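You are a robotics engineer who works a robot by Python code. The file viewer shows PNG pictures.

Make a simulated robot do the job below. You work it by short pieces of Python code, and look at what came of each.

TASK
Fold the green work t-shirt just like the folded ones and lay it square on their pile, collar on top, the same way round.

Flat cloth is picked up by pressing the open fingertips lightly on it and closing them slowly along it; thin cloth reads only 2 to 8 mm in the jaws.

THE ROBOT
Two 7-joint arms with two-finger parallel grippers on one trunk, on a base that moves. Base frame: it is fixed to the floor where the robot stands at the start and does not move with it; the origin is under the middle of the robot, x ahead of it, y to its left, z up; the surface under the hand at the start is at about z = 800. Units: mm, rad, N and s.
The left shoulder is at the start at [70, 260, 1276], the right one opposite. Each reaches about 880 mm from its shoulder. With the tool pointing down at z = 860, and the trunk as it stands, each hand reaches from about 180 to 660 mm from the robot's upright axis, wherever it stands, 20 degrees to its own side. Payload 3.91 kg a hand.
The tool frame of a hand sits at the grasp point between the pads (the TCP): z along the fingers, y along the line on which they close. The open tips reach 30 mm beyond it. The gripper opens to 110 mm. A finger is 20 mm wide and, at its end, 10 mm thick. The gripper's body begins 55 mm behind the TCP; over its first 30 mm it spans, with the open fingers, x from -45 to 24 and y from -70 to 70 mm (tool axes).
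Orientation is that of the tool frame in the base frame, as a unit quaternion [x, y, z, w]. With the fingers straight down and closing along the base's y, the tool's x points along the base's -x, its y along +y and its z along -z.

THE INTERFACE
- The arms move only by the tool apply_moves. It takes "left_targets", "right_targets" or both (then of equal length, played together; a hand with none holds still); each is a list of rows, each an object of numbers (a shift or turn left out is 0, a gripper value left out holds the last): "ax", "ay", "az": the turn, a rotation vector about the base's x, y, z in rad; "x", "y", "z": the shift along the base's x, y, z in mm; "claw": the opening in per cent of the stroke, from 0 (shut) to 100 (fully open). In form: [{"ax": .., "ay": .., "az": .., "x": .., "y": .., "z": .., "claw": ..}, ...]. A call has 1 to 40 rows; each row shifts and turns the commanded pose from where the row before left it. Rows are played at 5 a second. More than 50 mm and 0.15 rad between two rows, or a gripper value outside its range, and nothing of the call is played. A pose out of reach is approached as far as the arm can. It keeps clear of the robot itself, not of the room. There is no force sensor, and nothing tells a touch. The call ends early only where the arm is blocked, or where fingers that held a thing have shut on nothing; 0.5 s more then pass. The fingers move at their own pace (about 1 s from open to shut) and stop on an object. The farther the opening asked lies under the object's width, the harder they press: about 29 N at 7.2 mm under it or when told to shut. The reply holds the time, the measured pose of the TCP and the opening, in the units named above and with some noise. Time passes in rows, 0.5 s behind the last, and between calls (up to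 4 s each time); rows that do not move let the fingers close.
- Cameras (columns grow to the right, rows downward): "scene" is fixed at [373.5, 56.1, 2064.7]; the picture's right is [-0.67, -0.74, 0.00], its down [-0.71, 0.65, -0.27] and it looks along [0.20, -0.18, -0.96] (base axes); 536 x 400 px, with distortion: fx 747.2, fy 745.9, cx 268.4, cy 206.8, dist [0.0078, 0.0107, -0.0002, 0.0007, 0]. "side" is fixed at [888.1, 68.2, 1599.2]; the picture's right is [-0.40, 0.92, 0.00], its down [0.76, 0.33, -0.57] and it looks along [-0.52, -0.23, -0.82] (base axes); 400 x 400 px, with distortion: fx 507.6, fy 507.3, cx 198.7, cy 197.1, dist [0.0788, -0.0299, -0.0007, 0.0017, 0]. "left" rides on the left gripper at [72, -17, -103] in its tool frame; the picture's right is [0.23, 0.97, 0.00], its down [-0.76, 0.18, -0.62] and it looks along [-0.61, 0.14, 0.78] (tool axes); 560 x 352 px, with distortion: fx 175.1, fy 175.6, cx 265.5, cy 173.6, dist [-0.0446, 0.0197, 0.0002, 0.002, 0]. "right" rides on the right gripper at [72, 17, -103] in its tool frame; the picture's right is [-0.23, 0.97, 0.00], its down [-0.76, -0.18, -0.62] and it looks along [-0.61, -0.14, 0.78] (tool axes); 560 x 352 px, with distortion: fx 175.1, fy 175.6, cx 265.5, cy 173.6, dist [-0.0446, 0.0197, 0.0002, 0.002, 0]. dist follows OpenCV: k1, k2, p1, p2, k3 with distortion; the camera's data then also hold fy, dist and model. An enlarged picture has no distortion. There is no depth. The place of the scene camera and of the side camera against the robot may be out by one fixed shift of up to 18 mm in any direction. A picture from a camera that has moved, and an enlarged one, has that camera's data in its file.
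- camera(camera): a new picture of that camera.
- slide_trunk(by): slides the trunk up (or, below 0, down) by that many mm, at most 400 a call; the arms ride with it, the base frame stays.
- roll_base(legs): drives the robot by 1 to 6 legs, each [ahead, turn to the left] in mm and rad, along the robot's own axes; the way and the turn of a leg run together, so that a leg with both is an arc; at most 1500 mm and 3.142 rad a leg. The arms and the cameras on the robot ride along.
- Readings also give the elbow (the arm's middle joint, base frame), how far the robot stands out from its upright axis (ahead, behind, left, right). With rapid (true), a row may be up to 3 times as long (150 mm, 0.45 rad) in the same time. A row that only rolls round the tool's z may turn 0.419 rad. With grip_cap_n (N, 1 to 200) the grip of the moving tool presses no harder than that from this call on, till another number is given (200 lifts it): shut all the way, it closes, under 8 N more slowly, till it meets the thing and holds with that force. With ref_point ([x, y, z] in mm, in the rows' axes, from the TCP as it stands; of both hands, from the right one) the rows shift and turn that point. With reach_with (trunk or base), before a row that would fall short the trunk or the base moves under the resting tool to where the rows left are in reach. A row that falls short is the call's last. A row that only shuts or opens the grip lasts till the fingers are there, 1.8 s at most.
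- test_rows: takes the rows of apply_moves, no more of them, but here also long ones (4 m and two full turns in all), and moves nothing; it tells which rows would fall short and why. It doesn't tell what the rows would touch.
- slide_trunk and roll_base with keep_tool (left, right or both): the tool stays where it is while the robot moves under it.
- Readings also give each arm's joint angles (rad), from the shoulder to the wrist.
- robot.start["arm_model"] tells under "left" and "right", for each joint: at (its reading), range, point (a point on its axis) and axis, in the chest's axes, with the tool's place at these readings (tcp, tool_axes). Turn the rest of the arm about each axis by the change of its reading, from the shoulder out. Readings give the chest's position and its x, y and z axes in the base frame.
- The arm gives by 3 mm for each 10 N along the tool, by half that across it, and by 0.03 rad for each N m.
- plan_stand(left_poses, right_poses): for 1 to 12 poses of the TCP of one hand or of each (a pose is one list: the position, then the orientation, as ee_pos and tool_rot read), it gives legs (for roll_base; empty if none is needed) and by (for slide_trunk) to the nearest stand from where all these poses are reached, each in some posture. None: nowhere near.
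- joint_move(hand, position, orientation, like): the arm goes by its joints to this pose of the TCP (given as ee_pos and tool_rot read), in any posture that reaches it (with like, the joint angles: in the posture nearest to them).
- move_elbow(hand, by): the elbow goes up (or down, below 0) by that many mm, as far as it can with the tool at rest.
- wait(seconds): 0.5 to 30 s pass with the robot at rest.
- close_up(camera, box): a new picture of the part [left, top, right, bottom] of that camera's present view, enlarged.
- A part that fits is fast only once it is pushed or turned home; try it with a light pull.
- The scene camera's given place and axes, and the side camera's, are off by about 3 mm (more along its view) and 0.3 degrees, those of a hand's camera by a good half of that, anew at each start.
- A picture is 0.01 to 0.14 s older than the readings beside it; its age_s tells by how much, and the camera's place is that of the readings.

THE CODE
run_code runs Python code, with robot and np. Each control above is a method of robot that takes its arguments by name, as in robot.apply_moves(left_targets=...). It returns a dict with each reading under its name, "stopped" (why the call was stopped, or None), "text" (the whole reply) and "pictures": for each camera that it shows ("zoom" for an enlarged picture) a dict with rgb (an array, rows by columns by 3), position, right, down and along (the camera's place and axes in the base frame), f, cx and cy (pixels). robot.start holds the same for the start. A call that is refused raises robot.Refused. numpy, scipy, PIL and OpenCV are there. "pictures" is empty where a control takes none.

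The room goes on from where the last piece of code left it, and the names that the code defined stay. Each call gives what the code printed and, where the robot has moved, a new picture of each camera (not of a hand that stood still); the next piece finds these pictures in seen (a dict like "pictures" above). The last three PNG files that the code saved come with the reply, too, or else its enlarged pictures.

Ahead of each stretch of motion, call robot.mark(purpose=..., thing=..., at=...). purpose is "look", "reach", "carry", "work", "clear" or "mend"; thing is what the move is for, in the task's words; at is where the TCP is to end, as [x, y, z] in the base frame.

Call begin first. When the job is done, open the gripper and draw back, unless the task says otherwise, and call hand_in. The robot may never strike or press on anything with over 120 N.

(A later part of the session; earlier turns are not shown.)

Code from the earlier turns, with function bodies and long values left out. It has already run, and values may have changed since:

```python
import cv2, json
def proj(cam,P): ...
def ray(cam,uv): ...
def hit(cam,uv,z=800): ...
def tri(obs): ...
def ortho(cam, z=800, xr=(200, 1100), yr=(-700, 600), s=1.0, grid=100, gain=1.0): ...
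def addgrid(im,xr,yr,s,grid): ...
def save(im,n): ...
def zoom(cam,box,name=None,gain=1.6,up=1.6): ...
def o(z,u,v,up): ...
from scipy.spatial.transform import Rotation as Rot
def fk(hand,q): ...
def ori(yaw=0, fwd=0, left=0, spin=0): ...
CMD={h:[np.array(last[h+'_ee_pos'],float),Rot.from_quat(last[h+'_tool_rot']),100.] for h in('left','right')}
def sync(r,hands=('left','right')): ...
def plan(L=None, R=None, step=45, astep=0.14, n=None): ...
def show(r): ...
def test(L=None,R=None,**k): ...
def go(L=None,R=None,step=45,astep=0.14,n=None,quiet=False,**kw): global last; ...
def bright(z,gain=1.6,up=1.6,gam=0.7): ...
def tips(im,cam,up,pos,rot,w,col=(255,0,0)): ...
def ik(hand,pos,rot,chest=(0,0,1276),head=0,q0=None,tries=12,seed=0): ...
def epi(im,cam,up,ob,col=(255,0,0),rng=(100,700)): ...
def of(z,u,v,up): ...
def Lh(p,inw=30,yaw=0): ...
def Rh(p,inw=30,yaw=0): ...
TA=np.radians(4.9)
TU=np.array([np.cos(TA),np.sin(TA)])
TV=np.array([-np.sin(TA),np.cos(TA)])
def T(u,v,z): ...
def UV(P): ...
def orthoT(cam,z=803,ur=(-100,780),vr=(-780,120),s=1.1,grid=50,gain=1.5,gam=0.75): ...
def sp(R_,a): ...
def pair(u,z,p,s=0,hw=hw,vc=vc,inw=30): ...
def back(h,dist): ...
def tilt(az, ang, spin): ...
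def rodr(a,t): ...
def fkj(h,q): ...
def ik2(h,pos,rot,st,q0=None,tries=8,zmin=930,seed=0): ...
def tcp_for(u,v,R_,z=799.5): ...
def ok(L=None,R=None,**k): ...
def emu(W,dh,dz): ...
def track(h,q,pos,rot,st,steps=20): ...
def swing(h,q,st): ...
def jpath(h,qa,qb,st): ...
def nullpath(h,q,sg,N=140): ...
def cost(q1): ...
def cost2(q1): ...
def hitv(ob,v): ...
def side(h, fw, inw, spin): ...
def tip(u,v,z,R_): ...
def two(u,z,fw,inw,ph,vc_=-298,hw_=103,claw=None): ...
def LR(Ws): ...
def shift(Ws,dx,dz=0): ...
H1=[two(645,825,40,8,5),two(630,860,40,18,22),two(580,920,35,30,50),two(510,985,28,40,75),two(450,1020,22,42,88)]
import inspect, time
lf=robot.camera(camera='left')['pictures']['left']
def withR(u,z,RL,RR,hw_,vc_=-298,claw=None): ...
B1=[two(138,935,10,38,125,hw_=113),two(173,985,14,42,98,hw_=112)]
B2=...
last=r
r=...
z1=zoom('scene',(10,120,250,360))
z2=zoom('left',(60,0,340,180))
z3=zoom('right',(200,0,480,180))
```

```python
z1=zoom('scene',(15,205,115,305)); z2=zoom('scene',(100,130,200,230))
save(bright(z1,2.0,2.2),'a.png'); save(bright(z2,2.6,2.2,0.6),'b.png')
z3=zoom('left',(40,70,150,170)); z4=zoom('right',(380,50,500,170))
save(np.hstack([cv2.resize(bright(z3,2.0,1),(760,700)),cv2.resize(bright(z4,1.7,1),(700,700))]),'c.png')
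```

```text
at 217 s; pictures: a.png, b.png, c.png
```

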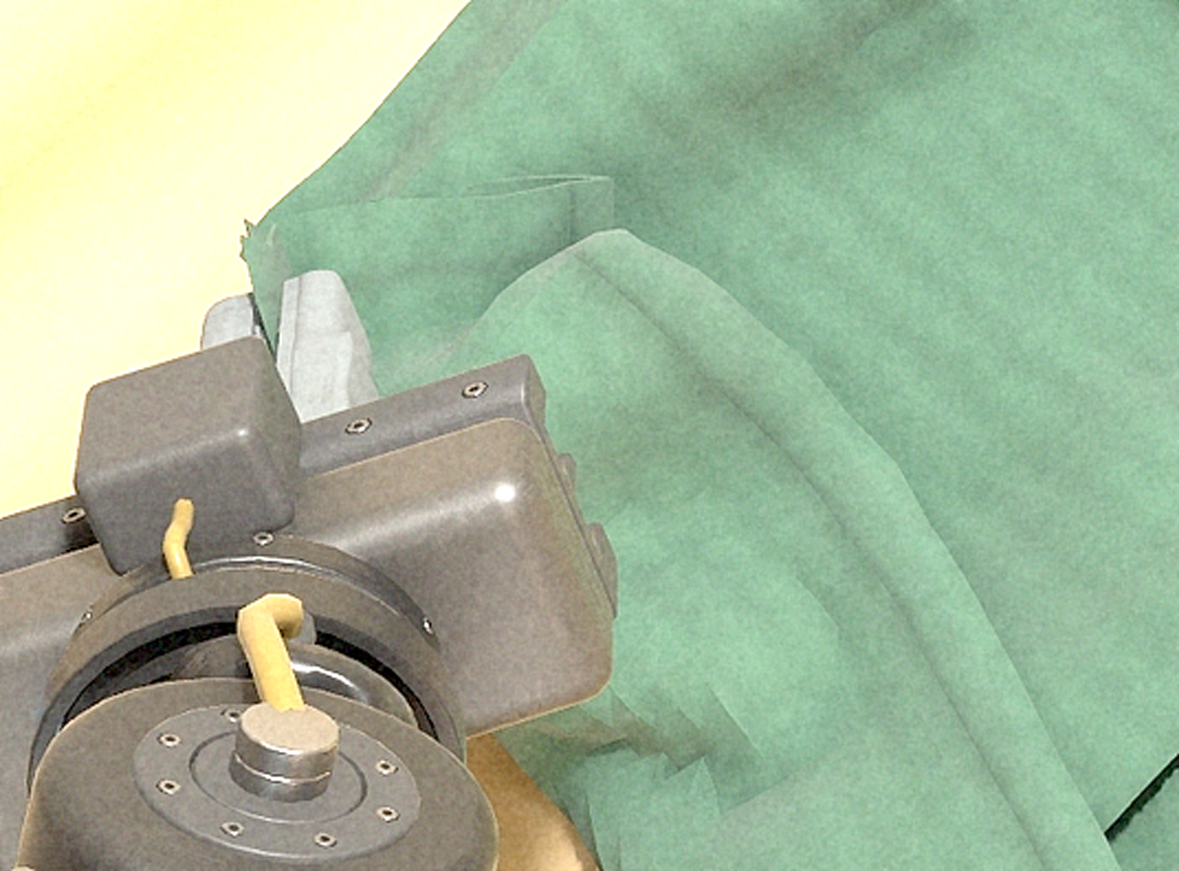

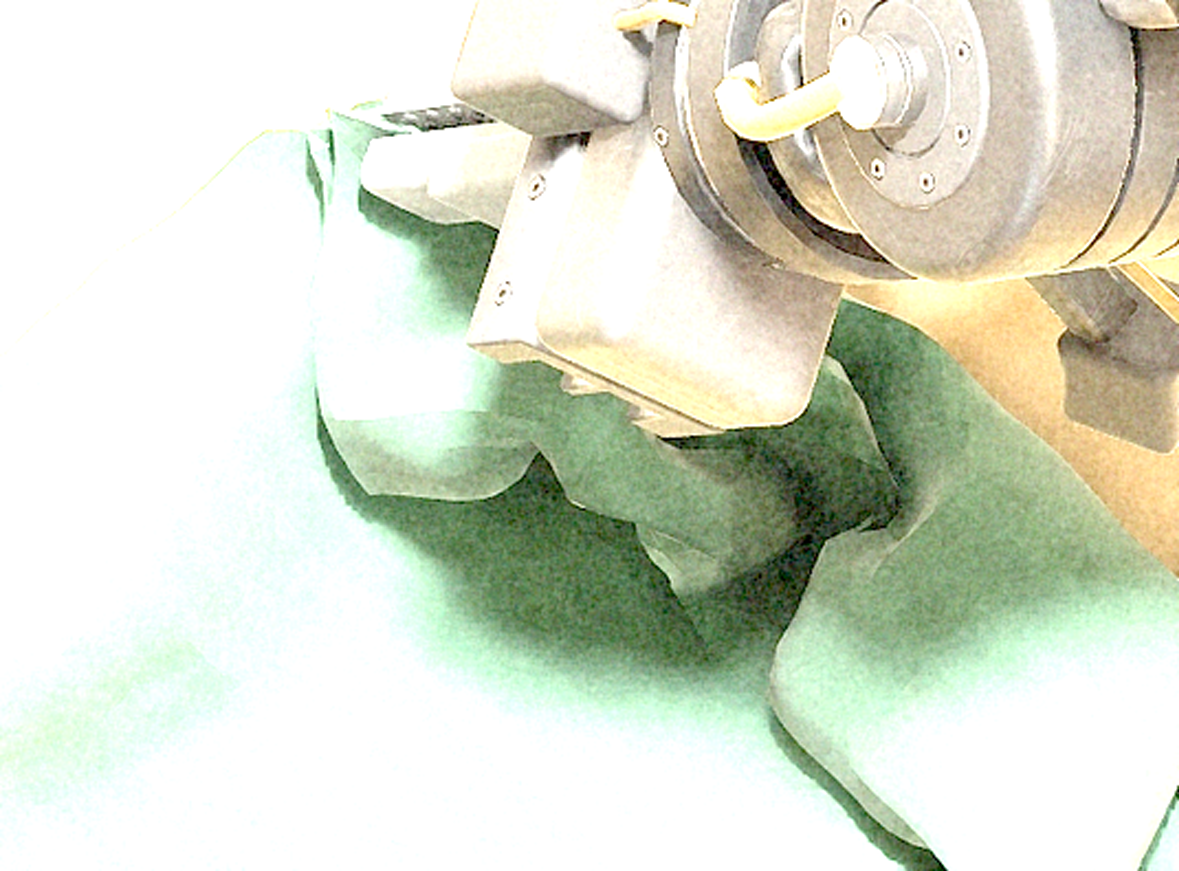

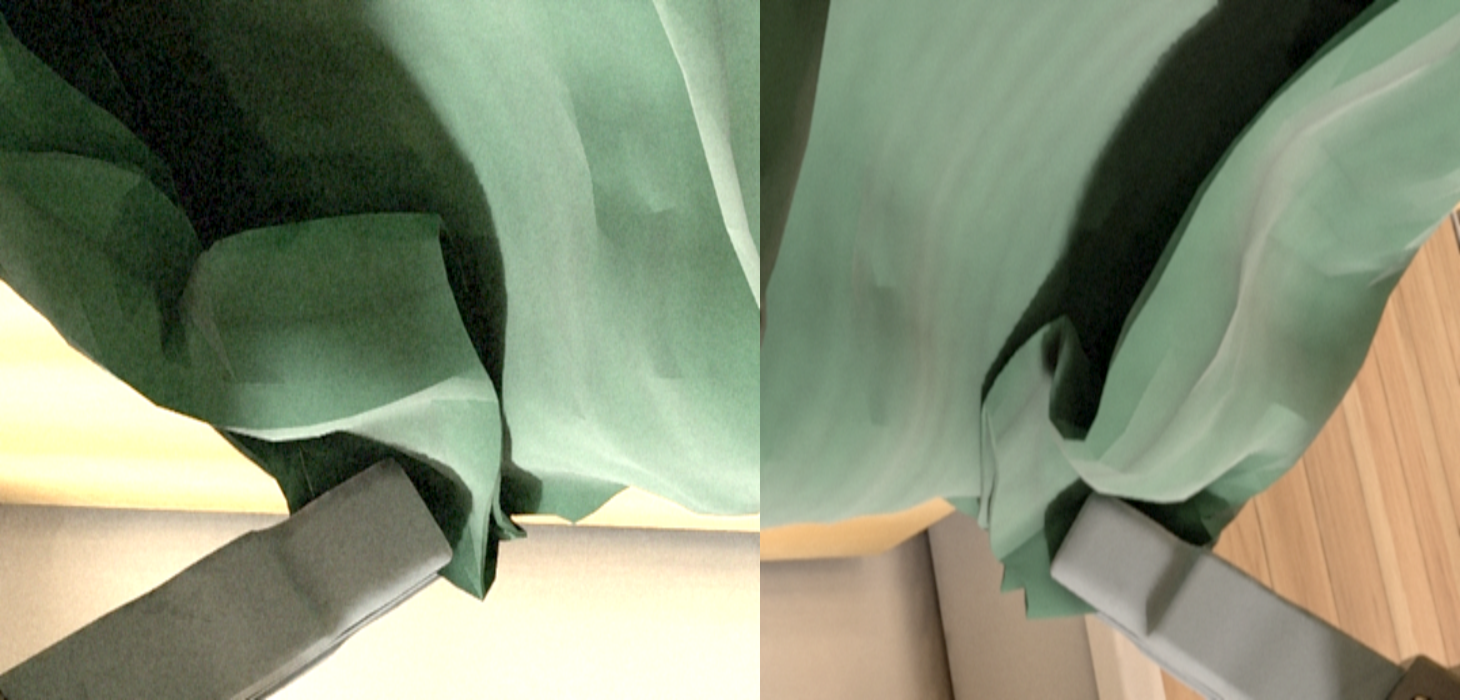

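```python
RL1,RR1=H1[1][0][1],H1[1][1][1]; RL0,RR0=H1[0][0][1],H1[0][1][1]
B3=[withR(555,915,RL1,RR1,114),withR(608,912,RL1,RR1,115),withR(632,860,RL0,RR0,116)]
robot.mark(purpose='mend',thing='green work t-shirt (draw the hem out flat again)',at=[float(x) for x in B3[-1][0][0]])
if ok(**LR(B3)):
    r=go(**LR(B3))
z1=zoom('scene',(0,90,260,350))
save(orthoT(z1,z=815,ur=(200,720),vr=(-520,-80),s=1.9),'a.png')
z2=zoom('left',(60,0,340,180)); z3=zoom('right',(200,0,480,180))
save(bright(z2,2.0,1.9),'b.png'); save(bright(z3,2.2,1.9),'c.png')
```

```text
left [948.1 181.  883.5] err [-1.8 -0.2  0.7] aerr 0.008 w 3.8 q [1.496, 0.29, -1.801, 1.223, -0.742, -0.442, 2.253] elb [626.0, 376.0, 1152.0]
right [968.2 -58.1 883.5] err [-2.2  0.2  0.7] aerr 0.004 w 3.6 q [1.468, 0.305, -1.737, 1.218, -0.768, -0.454, 2.203] elb [681.0, -306.0, 1143.0]
t 219.1 stopped None base [218.6, 2.8, 0.083] chest z 1186.4
at 220 s; pictures: scene, right, left, side, a.png, b.png, c.png
```

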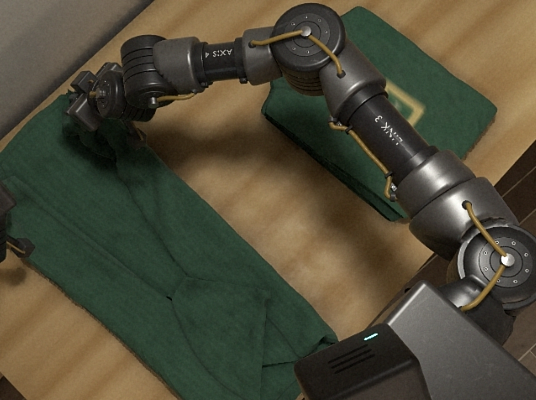

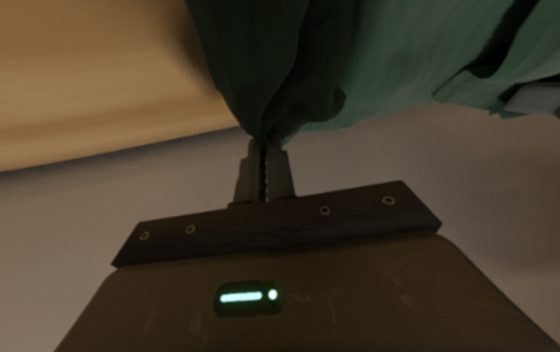

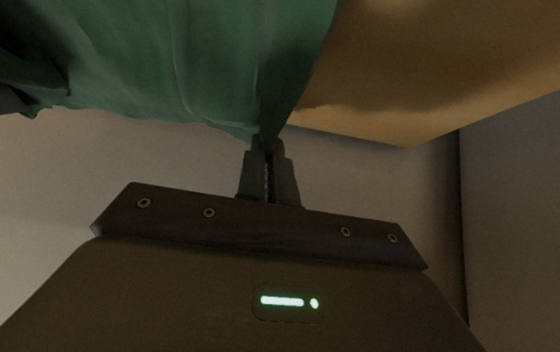

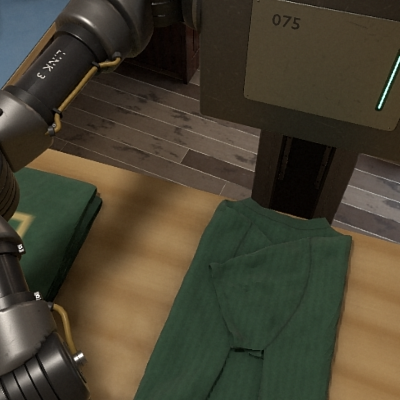

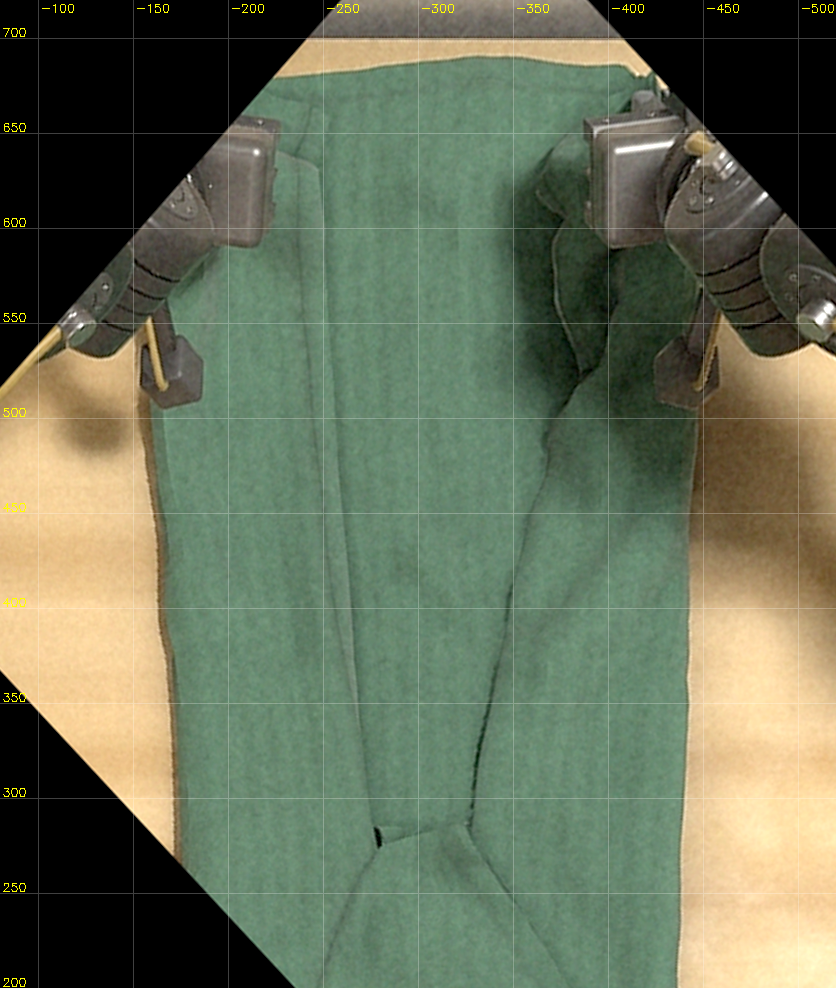

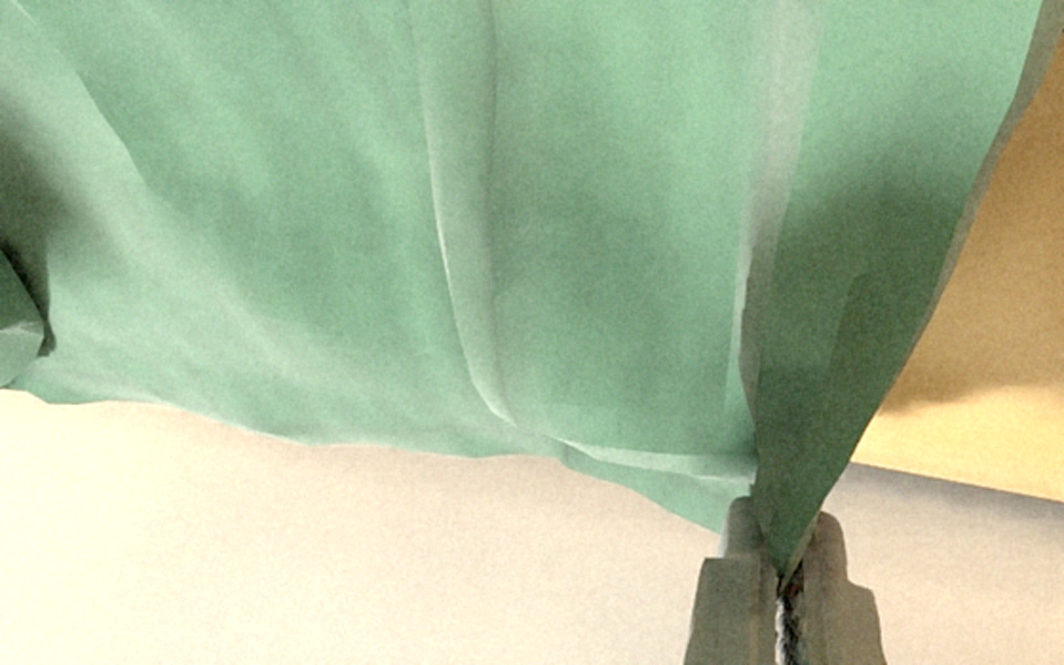

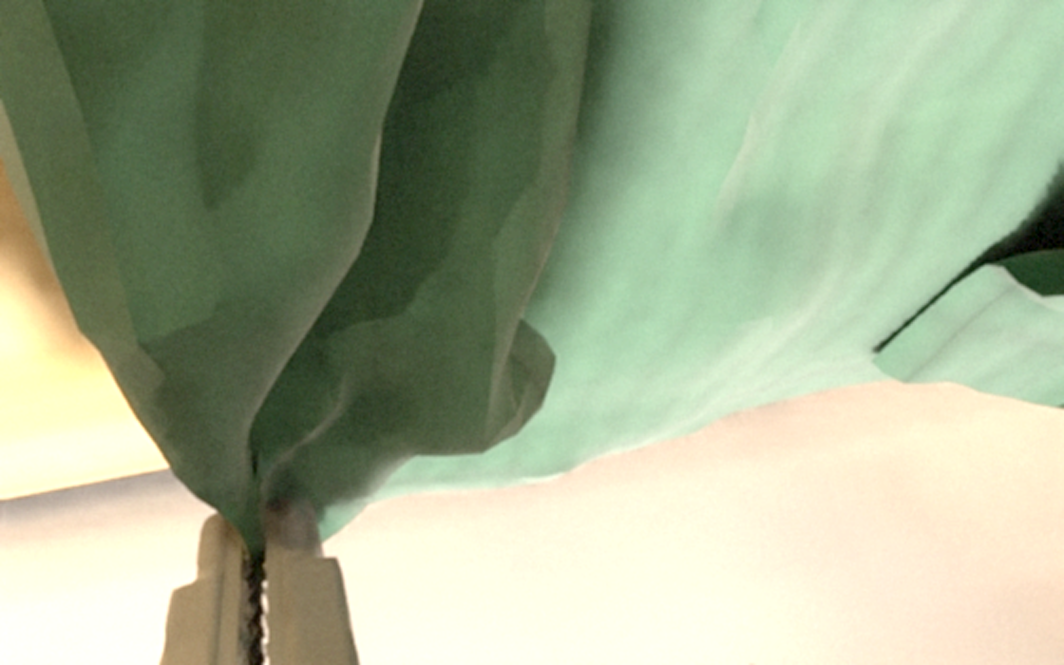

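```python
aL=side('left',40,5,360); aR=side('right',40,5,0)
def P2(u,hw_,z,claw,vc_=-298): return (tcp_for(u,vc_+hw_,aL,z),aL,claw),(tcp_for(u,vc_-hw_,aR,z),aR,claw)
B4=[P2(647,116,803,0),P2(647,126,803,28),P2(630,130,850,35)]
robot.mark(purpose='mend',thing='green work t-shirt (set the hem down and let go)',at=[float(x) for x in B4[-1][0][0]])
if ok(**LR(B4)):
    r=go(**LR(B4),n=[3,4,2])
z1=zoom('scene',(0,60,220,280))
save(orthoT(z1,z=806,ur=(350,720),vr=(-520,-80),s=2.2),'a.png')
z2=zoom('left',(60,0,340,180)); z3=zoom('right',(200,0,480,180))
save(bright(z2,2.0,1.9),'b.png'); save(bright(z3,2.2,1.9),'c.png')
```

```text
left [945.9 193.6 880. ] err [-0.8  0.2  0.7] aerr 0.005 w 38.0 q [1.48, 0.297, -1.768, 1.22, -0.796, -0.487, 2.332] elb [625.0, 378.0, 1147.0]
right [967.7 -70.1 881. ] err [-1.6  0.8  1.7] aerr 0.004 w 39.0 q [1.452, 0.312, -1.703, 1.222, -0.819, -0.508, 2.29] elb [680.0, -308.0, 1139.0]
t 222.6 stopped None base [218.6, 2.8, 0.083] chest z 1186.8
at 223 s; pictures: scene, right, left, side, a.png, b.png, c.png
```

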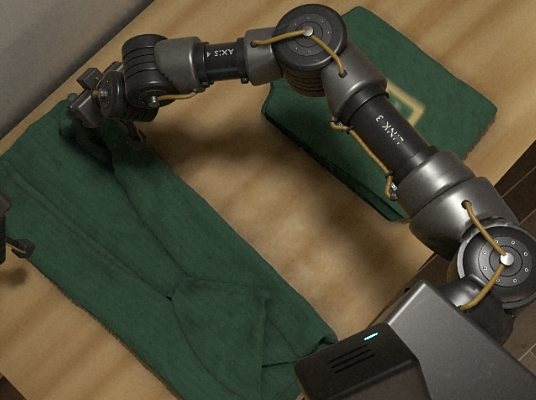

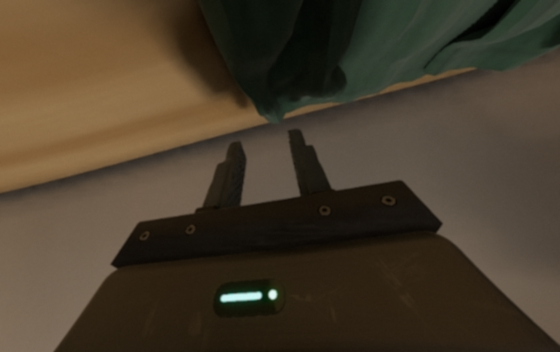

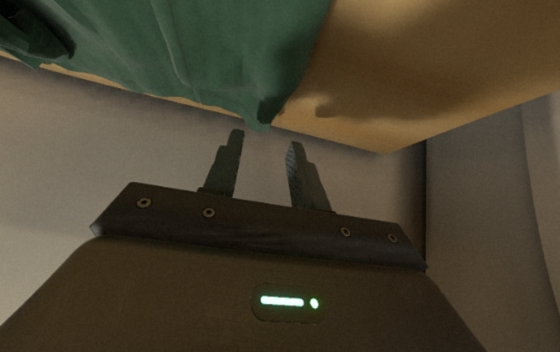

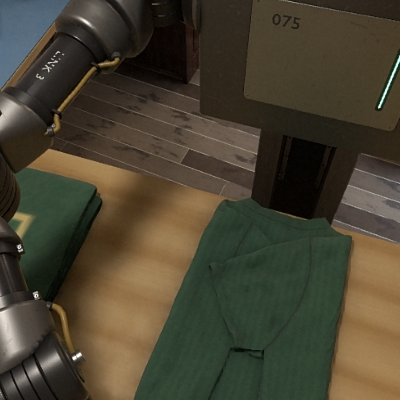

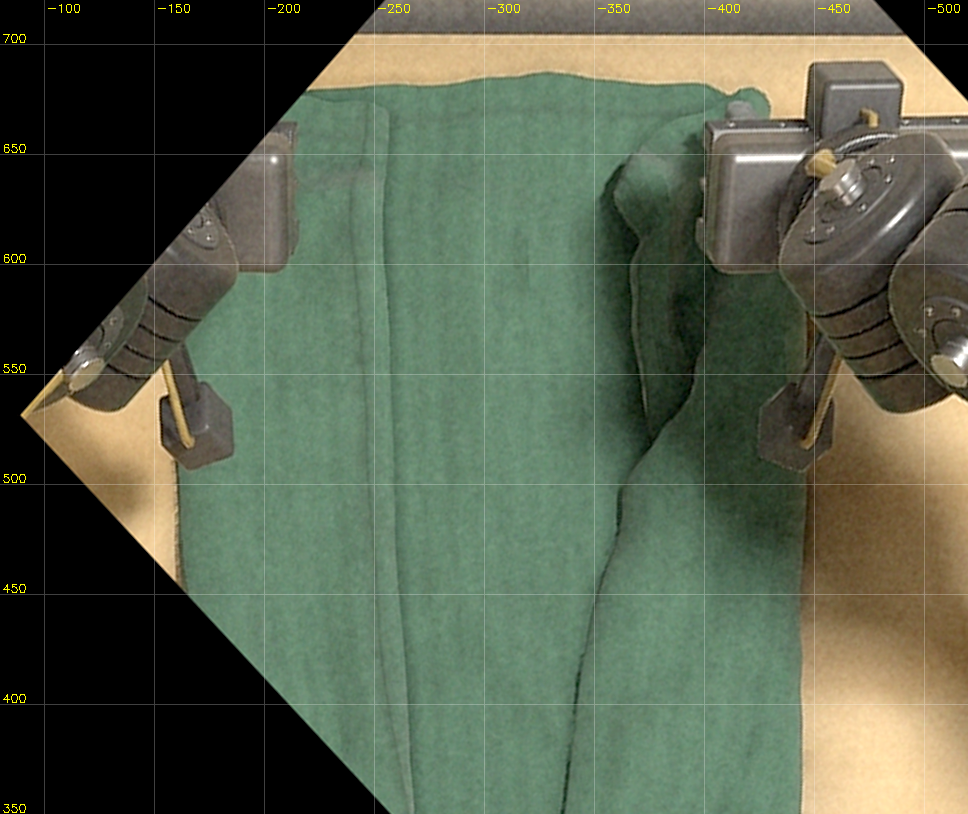

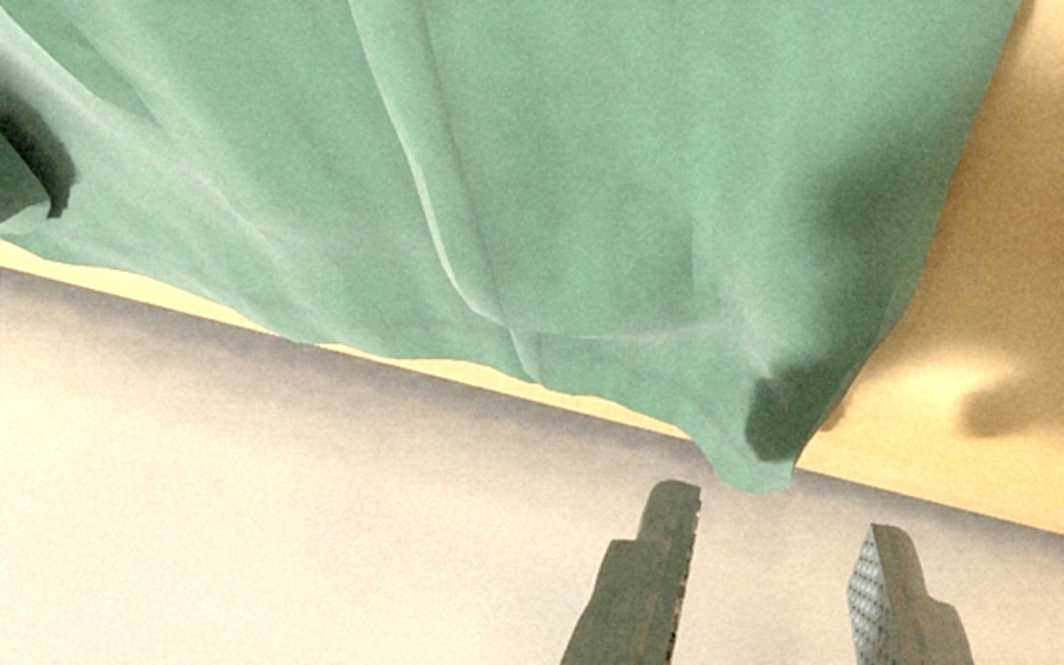

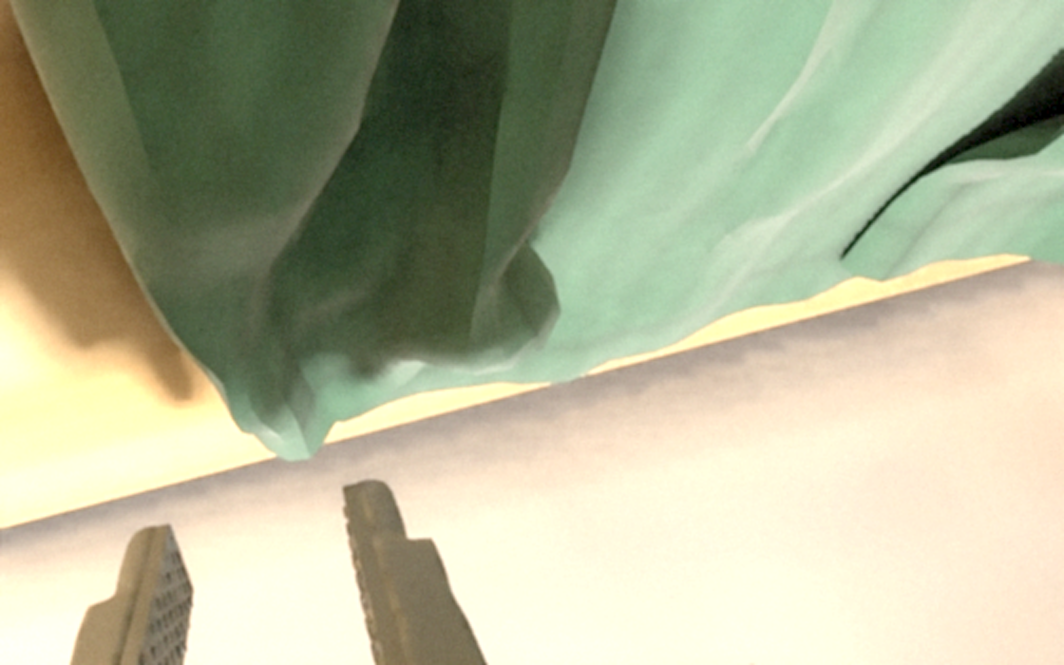

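```python
z1=zoom('scene',(45,100,145,190)); z2=zoom('left',(0,0,100,90)); z3=zoom('right',(270,10,390,130))
save(bright(z1,2.2,2.0,0.7),'a.png'); save(bright(z2,2.0,2.4),'b.png'); save(bright(z3,2.4,2.4),'c.png')
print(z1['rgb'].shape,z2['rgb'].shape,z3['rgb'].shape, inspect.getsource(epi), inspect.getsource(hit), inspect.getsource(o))
```

```text
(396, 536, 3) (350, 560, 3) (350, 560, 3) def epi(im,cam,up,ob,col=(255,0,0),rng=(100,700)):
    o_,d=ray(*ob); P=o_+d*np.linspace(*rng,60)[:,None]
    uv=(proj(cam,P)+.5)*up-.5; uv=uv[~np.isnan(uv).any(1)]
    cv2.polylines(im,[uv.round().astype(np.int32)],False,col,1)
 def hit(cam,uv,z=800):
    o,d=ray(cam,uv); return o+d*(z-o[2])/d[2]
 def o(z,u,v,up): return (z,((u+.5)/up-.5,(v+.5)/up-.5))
at 223 s; pictures: a.png, b.png, c.png
```

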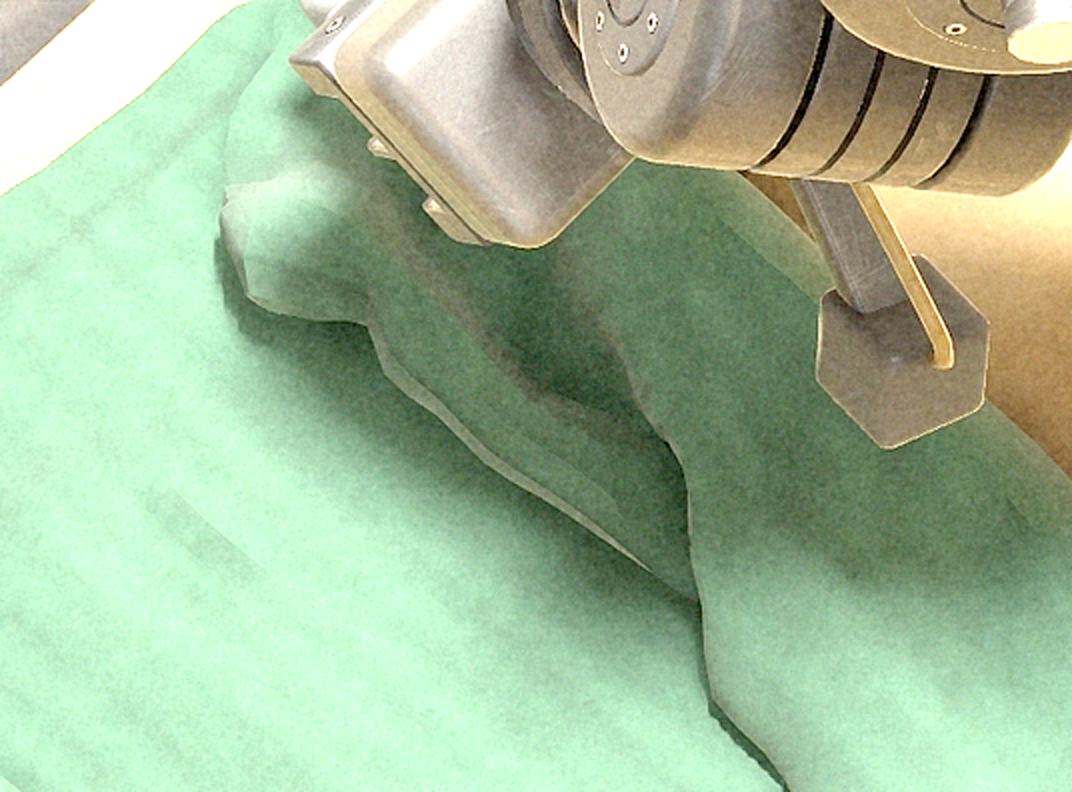

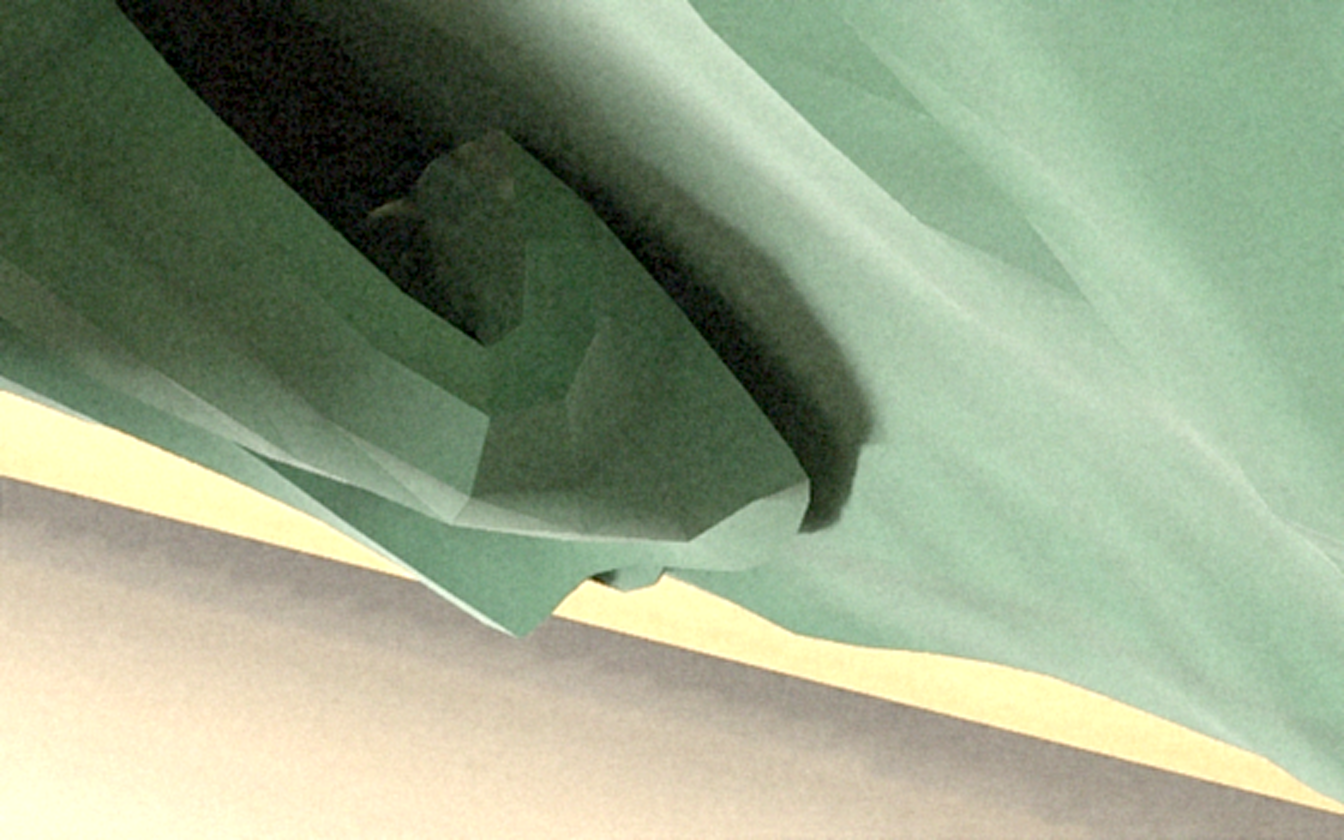

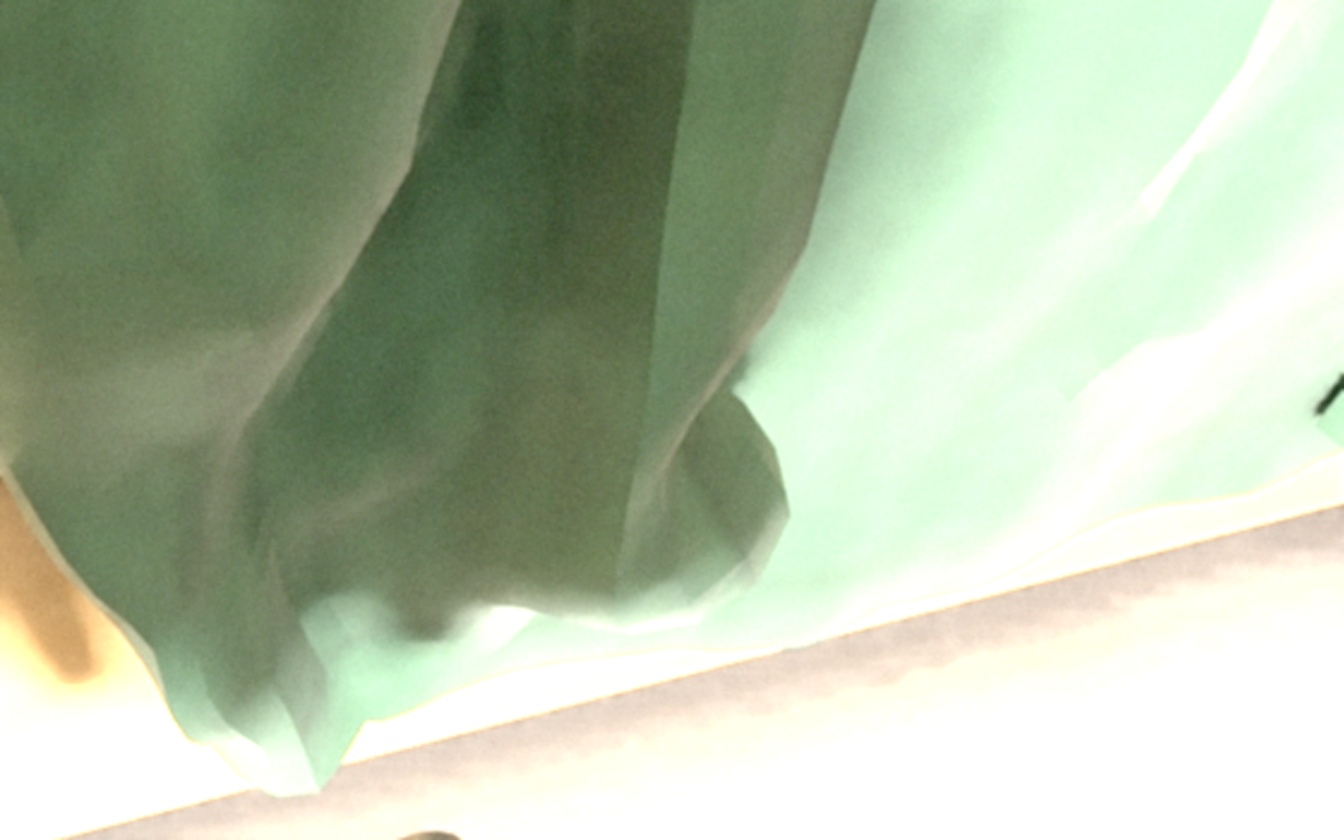

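```python
def pr(obs):
    P,e=tri(obs); print(UV(P),round(P[2],1),e)
# innermost point of the curl, its lower near point, the junction with the seam
pr([o(z1,222,215,2.0),o(z2,808,478,2.4),o(z3,765,575,2.4)])
pr([o(z2,808,478,2.4),o(z3,765,575,2.4)])
pr([o(z1,250,295,2.0),o(z2,590,205,2.4),o(z3,790,515,2.4)])
pr([o(z2,590,205,2.4),o(z3,790,515,2.4)])
pr([o(z2,497,130,2.4),o(z3,775,450,2.4)])
pr([o(z2,690,542,2.4),o(z3,690,622,2.4)])
pr([o(z2,470,500,2.4),o(z3,622,600,2.4)])
pr([o(z2,522,636,2.4),o(z3,320,788,2.4)])
pr([o(z1,385,368,2.0),o(z2,405,290,2.4),o(z3,772,315,2.4)])
for p in [(222,215),(250,295),(370,325),(385,368),(480,460),(700,600),(690,470),(710,700)]:
    print(p,UV(hit(*o(z1,*p,2.0),815)))
```

```text
[ 634.9 -355.7] 822.4 [11.5, 6.4, 9.2]
[ 629.2 -347.7] 822.9 [3.3, 3.3]
[ 618.2 -353.1] 820.3 [8.1, 11.1, 7.3]
[ 612.8 -349.1] 820.6 [8.0, 8.0]
[ 607.7 -351.7] 817.9 [5.9, 5.9]
[ 631.5 -358.4] 828.1 [0.9, 0.9]
[ 624.5 -369. ] 830.3 [2.0, 2.0]
[ 661.6 -408.4] 824.1 [0.9, 0.9]
[ 598.6 -359.5] 822.2 [8.2, 10.5, 5.5]
(222, 215) [ 645.  -366.5]
(250, 295) [ 628.  -358.5]
(370, 325) [ 605.4 -370.7]
(385, 368) [ 596.3 -366.4]
(480, 460) [ 567.8 -365.9]
(700, 600) [ 513.7 -375.4]
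(690, 470) [ 535.2 -393.3]
(710, 700) [ 497.1 -362.1]
at 223 s; pictures: none, as the robot has not moved
```

```python
def diag(h,ph,lean,roll=0):
    # closing axis turned by ph from across-the-strip; fingers lean square to it (forward and inward); roll dips the outer/far finger
    sg=1 if h=='left' else -1
    Rz=Rot.from_euler('z',TA-sg*np.radians(ph))
    return Rz*Rot.from_euler('y',-lean,degrees=True)*Rot.from_euler('x',-sg*roll,degrees=True)*ori()
print(np.round(diag('left',0,40,5).as_matrix()-aL.as_matrix(),3))
for ph,lean in ((35,40),(45,40),(45,48),(55,45),(55,52),(65,50)):
    out=[]
    for h,sg in (('left',1),('right',-1)):
        a=diag(h,ph,lean,4); P=tcp_for(662,-298+sg*76,a)
        m=ik2(h,P,a,(218.6,2.8,4.8,1186),q0=last[h+'_joint angles'],tries=3)
        pts=np.array([[x,y,z] for x in(-45,24) for y in(-70,70) for z in(-55,-85)])
        W=P+a.apply(pts); uv=np.array([UV(w) for w in W]); cam=P+a.apply([72,-17*sg,-103])
        out.append((round(m[0],2),round(m[1][3],2),'umax',uv[:,0].max(),'inner',round(np.min(sg*(uv[:,1]+298))),'zmin',round(W[:,2].min()),'camz',round(cam[2])))
    print(ph,lean,out)
lf2=robot.camera(camera='left')['pictures']['left']; rt2=robot.camera(camera='right')['pictures']['right']
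zl=zoom('left',(370,90,490,210)); zr=zoom('right',(440,0,560,200))
save(bright(zl,2.0,2.0),'a.png'); save(bright(zr,2.0,2.0),'b.png'); save(cv2.resize(bright(lf,2.0,1.0)[90:260,380:500],None,fx=6,fy=6,interpolation=cv2.INTER_CUBIC),'c.png')
```

```text
[[ 0. -0.  0.]
 [-0.  0.  0.]
 [ 0. -0.  0.]]
35 40 [(np.float64(0.54), np.float64(0.63), 'umax', np.float64(691.6), 'inner', 37, 'zmin', 852, 'camz', 862), (np.float64(0.55), np.float64(0.63), 'umax', np.float64(691.6), 'inner', 37, 'zmin', 852, 'camz', 862)]
45 40 [(np.float64(0.43), np.float64(0.47), 'umax', np.float64(703.6), 'inner', 47, 'zmin', 852, 'camz', 862), (np.float64(0.43), np.float64(0.47), 'umax', np.float64(703.6), 'inner', 47, 'zmin', 852, 'camz', 862)]
45 48 [(np.float64(0.59), np.float64(0.63), 'umax', np.float64(694.9), 'inner', 57, 'zmin', 843, 'camz', 843), (np.float64(0.59), np.float64(0.62), 'umax', np.float64(694.9), 'inner', 57, 'zmin', 843, 'camz', 843)]
55 45 [(np.float64(0.31), np.float64(0.35), 'umax', np.float64(709.9), 'inner', 65, 'zmin', 846, 'camz', 850), (np.float64(0.31), np.float64(0.35), 'umax', np.float64(709.9), 'inner', 65, 'zmin', 846, 'camz', 850)]
55 52 [(np.float64(0.39), np.float64(0.42), 'umax', np.float64(703.8), 'inner', 74, 'zmin', 838, 'camz', 833), (np.float64(0.38), np.float64(0.42), 'umax', np.float64(703.8), 'inner', 74, 'zmin', 838, 'camz', 833)]
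65 50 [(np.float64(-0.08), np.float64(0.07), 'umax', np.float64(717.0), 'inner', 85, 'zmin', 840, 'camz', 838), (np.float64(-0.08), np.float64(0.03), 'umax', np.float64(717.0), 'inner', 85, 'zmin', 840, 'camz', 838)]
at 223 s; pictures: a.png, b.png, c.png
```

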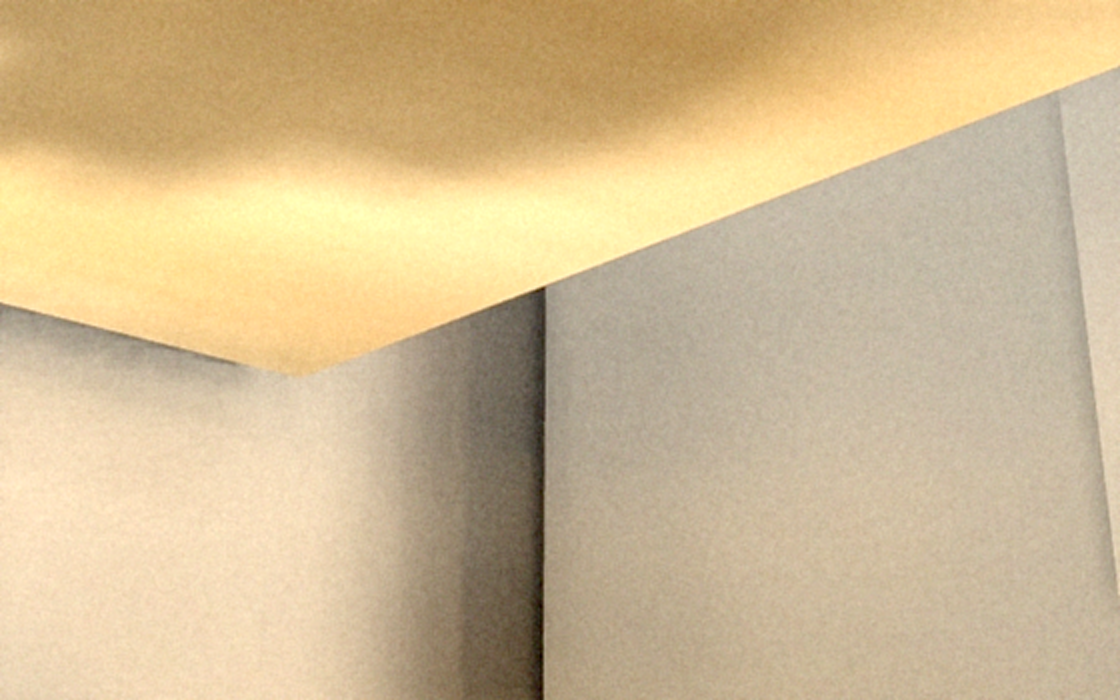

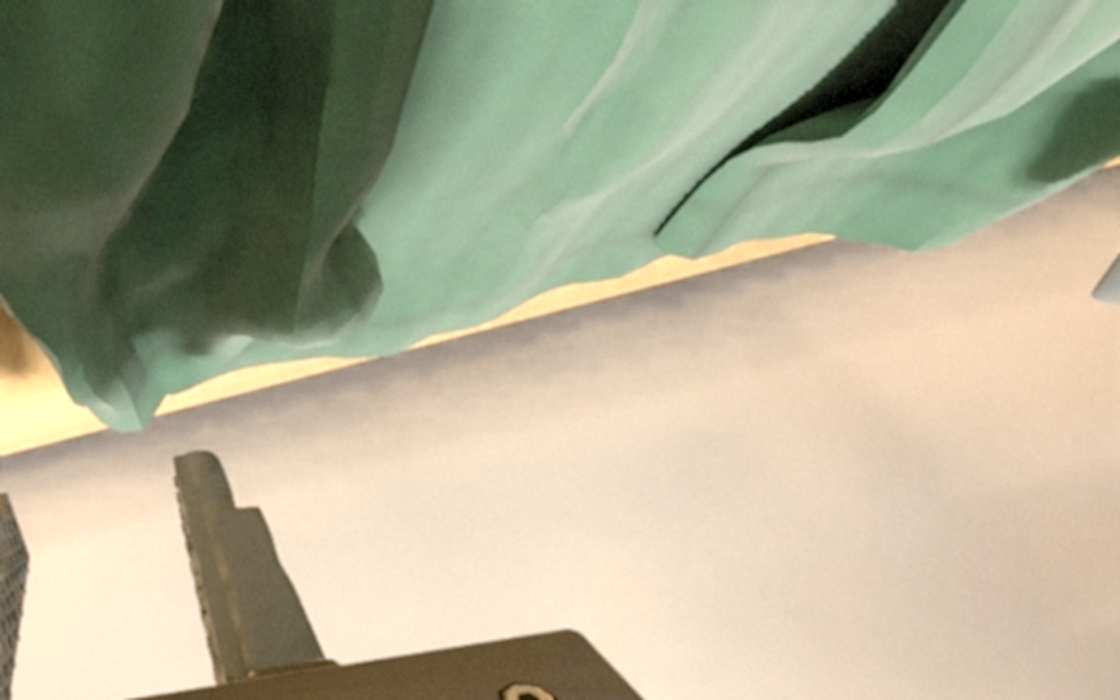

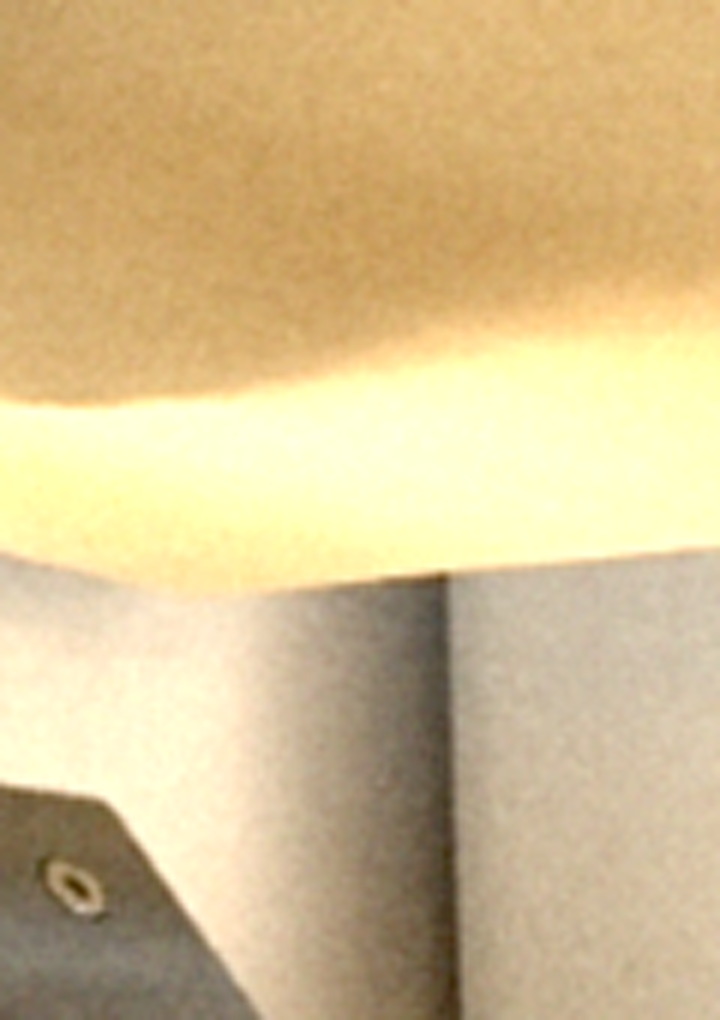

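```python
def az(cam,uv):
    o_,d=ray(cam,uv); return UV(o_),np.array([d[:2]@TU,d[:2]@TV])/np.linalg.norm(d[:2])
A1=[az(*o(zl,545,y,2.0)) for y in (300,690)]
A2=[az(lf,(380+(x+.5)/6-.5,90+(y+.5)/6-.5)) for x,y in ((446,580),(460,1010))]
print(A1,A2)
d1=np.mean([a[1] for a in A1],0); d2=np.mean([a[1] for a in A2],0)
t=np.linalg.solve(np.c_[d1,-d2],A2[0][0]-A1[0][0]); print(A1[0][0]+t[0]*d1)
print('far-left table corner',UV(hit(*o(zl,295,378,2.0),800.3)))
```

```text
[(array([ 486.5, -172.4]), array([0.66232837, 0.74921367])), (array([ 486.5, -172.4]), array([0.66130944, 0.75011321]))] [(array([ 504.4, -198.7]), array([0.5940304 , 0.80444259])), (array([ 504.4, -198.7]), array([0.59366099, 0.80471525]))]
[714.07862805  85.38559008]
far-left table corner [700.8   2.6]
at 223 s; pictures: none, as the robot has not moved
```

```python
dL=diag('left',47,46,4); dR=diag('right',47,46,4)
a1=side('right',35,5,0); a2=side('right',46,5,0)
Rw=[(tcp_for(600,-368,a1,848),a1,33),(tcp_for(604,-366,a1,809),a1,33),(None,None,0),(None,None,0)]
Lw=[(tcp_for(650,-298+105,dL,845),dL,41)]
robot.mark(purpose='mend',thing='green work t-shirt (right side flap, seam edge at the hem)',at=[float(x) for x in Rw[1][0]])
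if ok(L=Lw,R=Rw):
    r=go(L=Lw,R=Rw,n=[0,2,5,2])
z2=zoom('left',(100,0,380,180)); z3=zoom('right',(150,0,430,180))
save(bright(z2,2.0,1.9),'b.png'); save(bright(z3,2.4,1.9),'c.png')
```

```text
left [972.8 184.9 873.8] err [-0.7 -0.3  0.8] aerr 0.004 w 45.0 q [1.463, 0.312, -1.915, 0.901, -0.398, 0.304, 1.55] elb [621.0, 385.0, 1136.0]
right [938.4 -10.2 841.3] err [-1.8  0.9  2.1] aerr 0.003 w 3.2 q [1.393, 0.161, -1.688, 1.112, -0.885, -0.508, 2.346] elb [681.0, -251.0, 1116.0]
t 227.3 stopped None base [218.6, 2.8, 0.083] chest z 1186.6
at 227 s; pictures: scene, right, left, side, b.png, c.png
```

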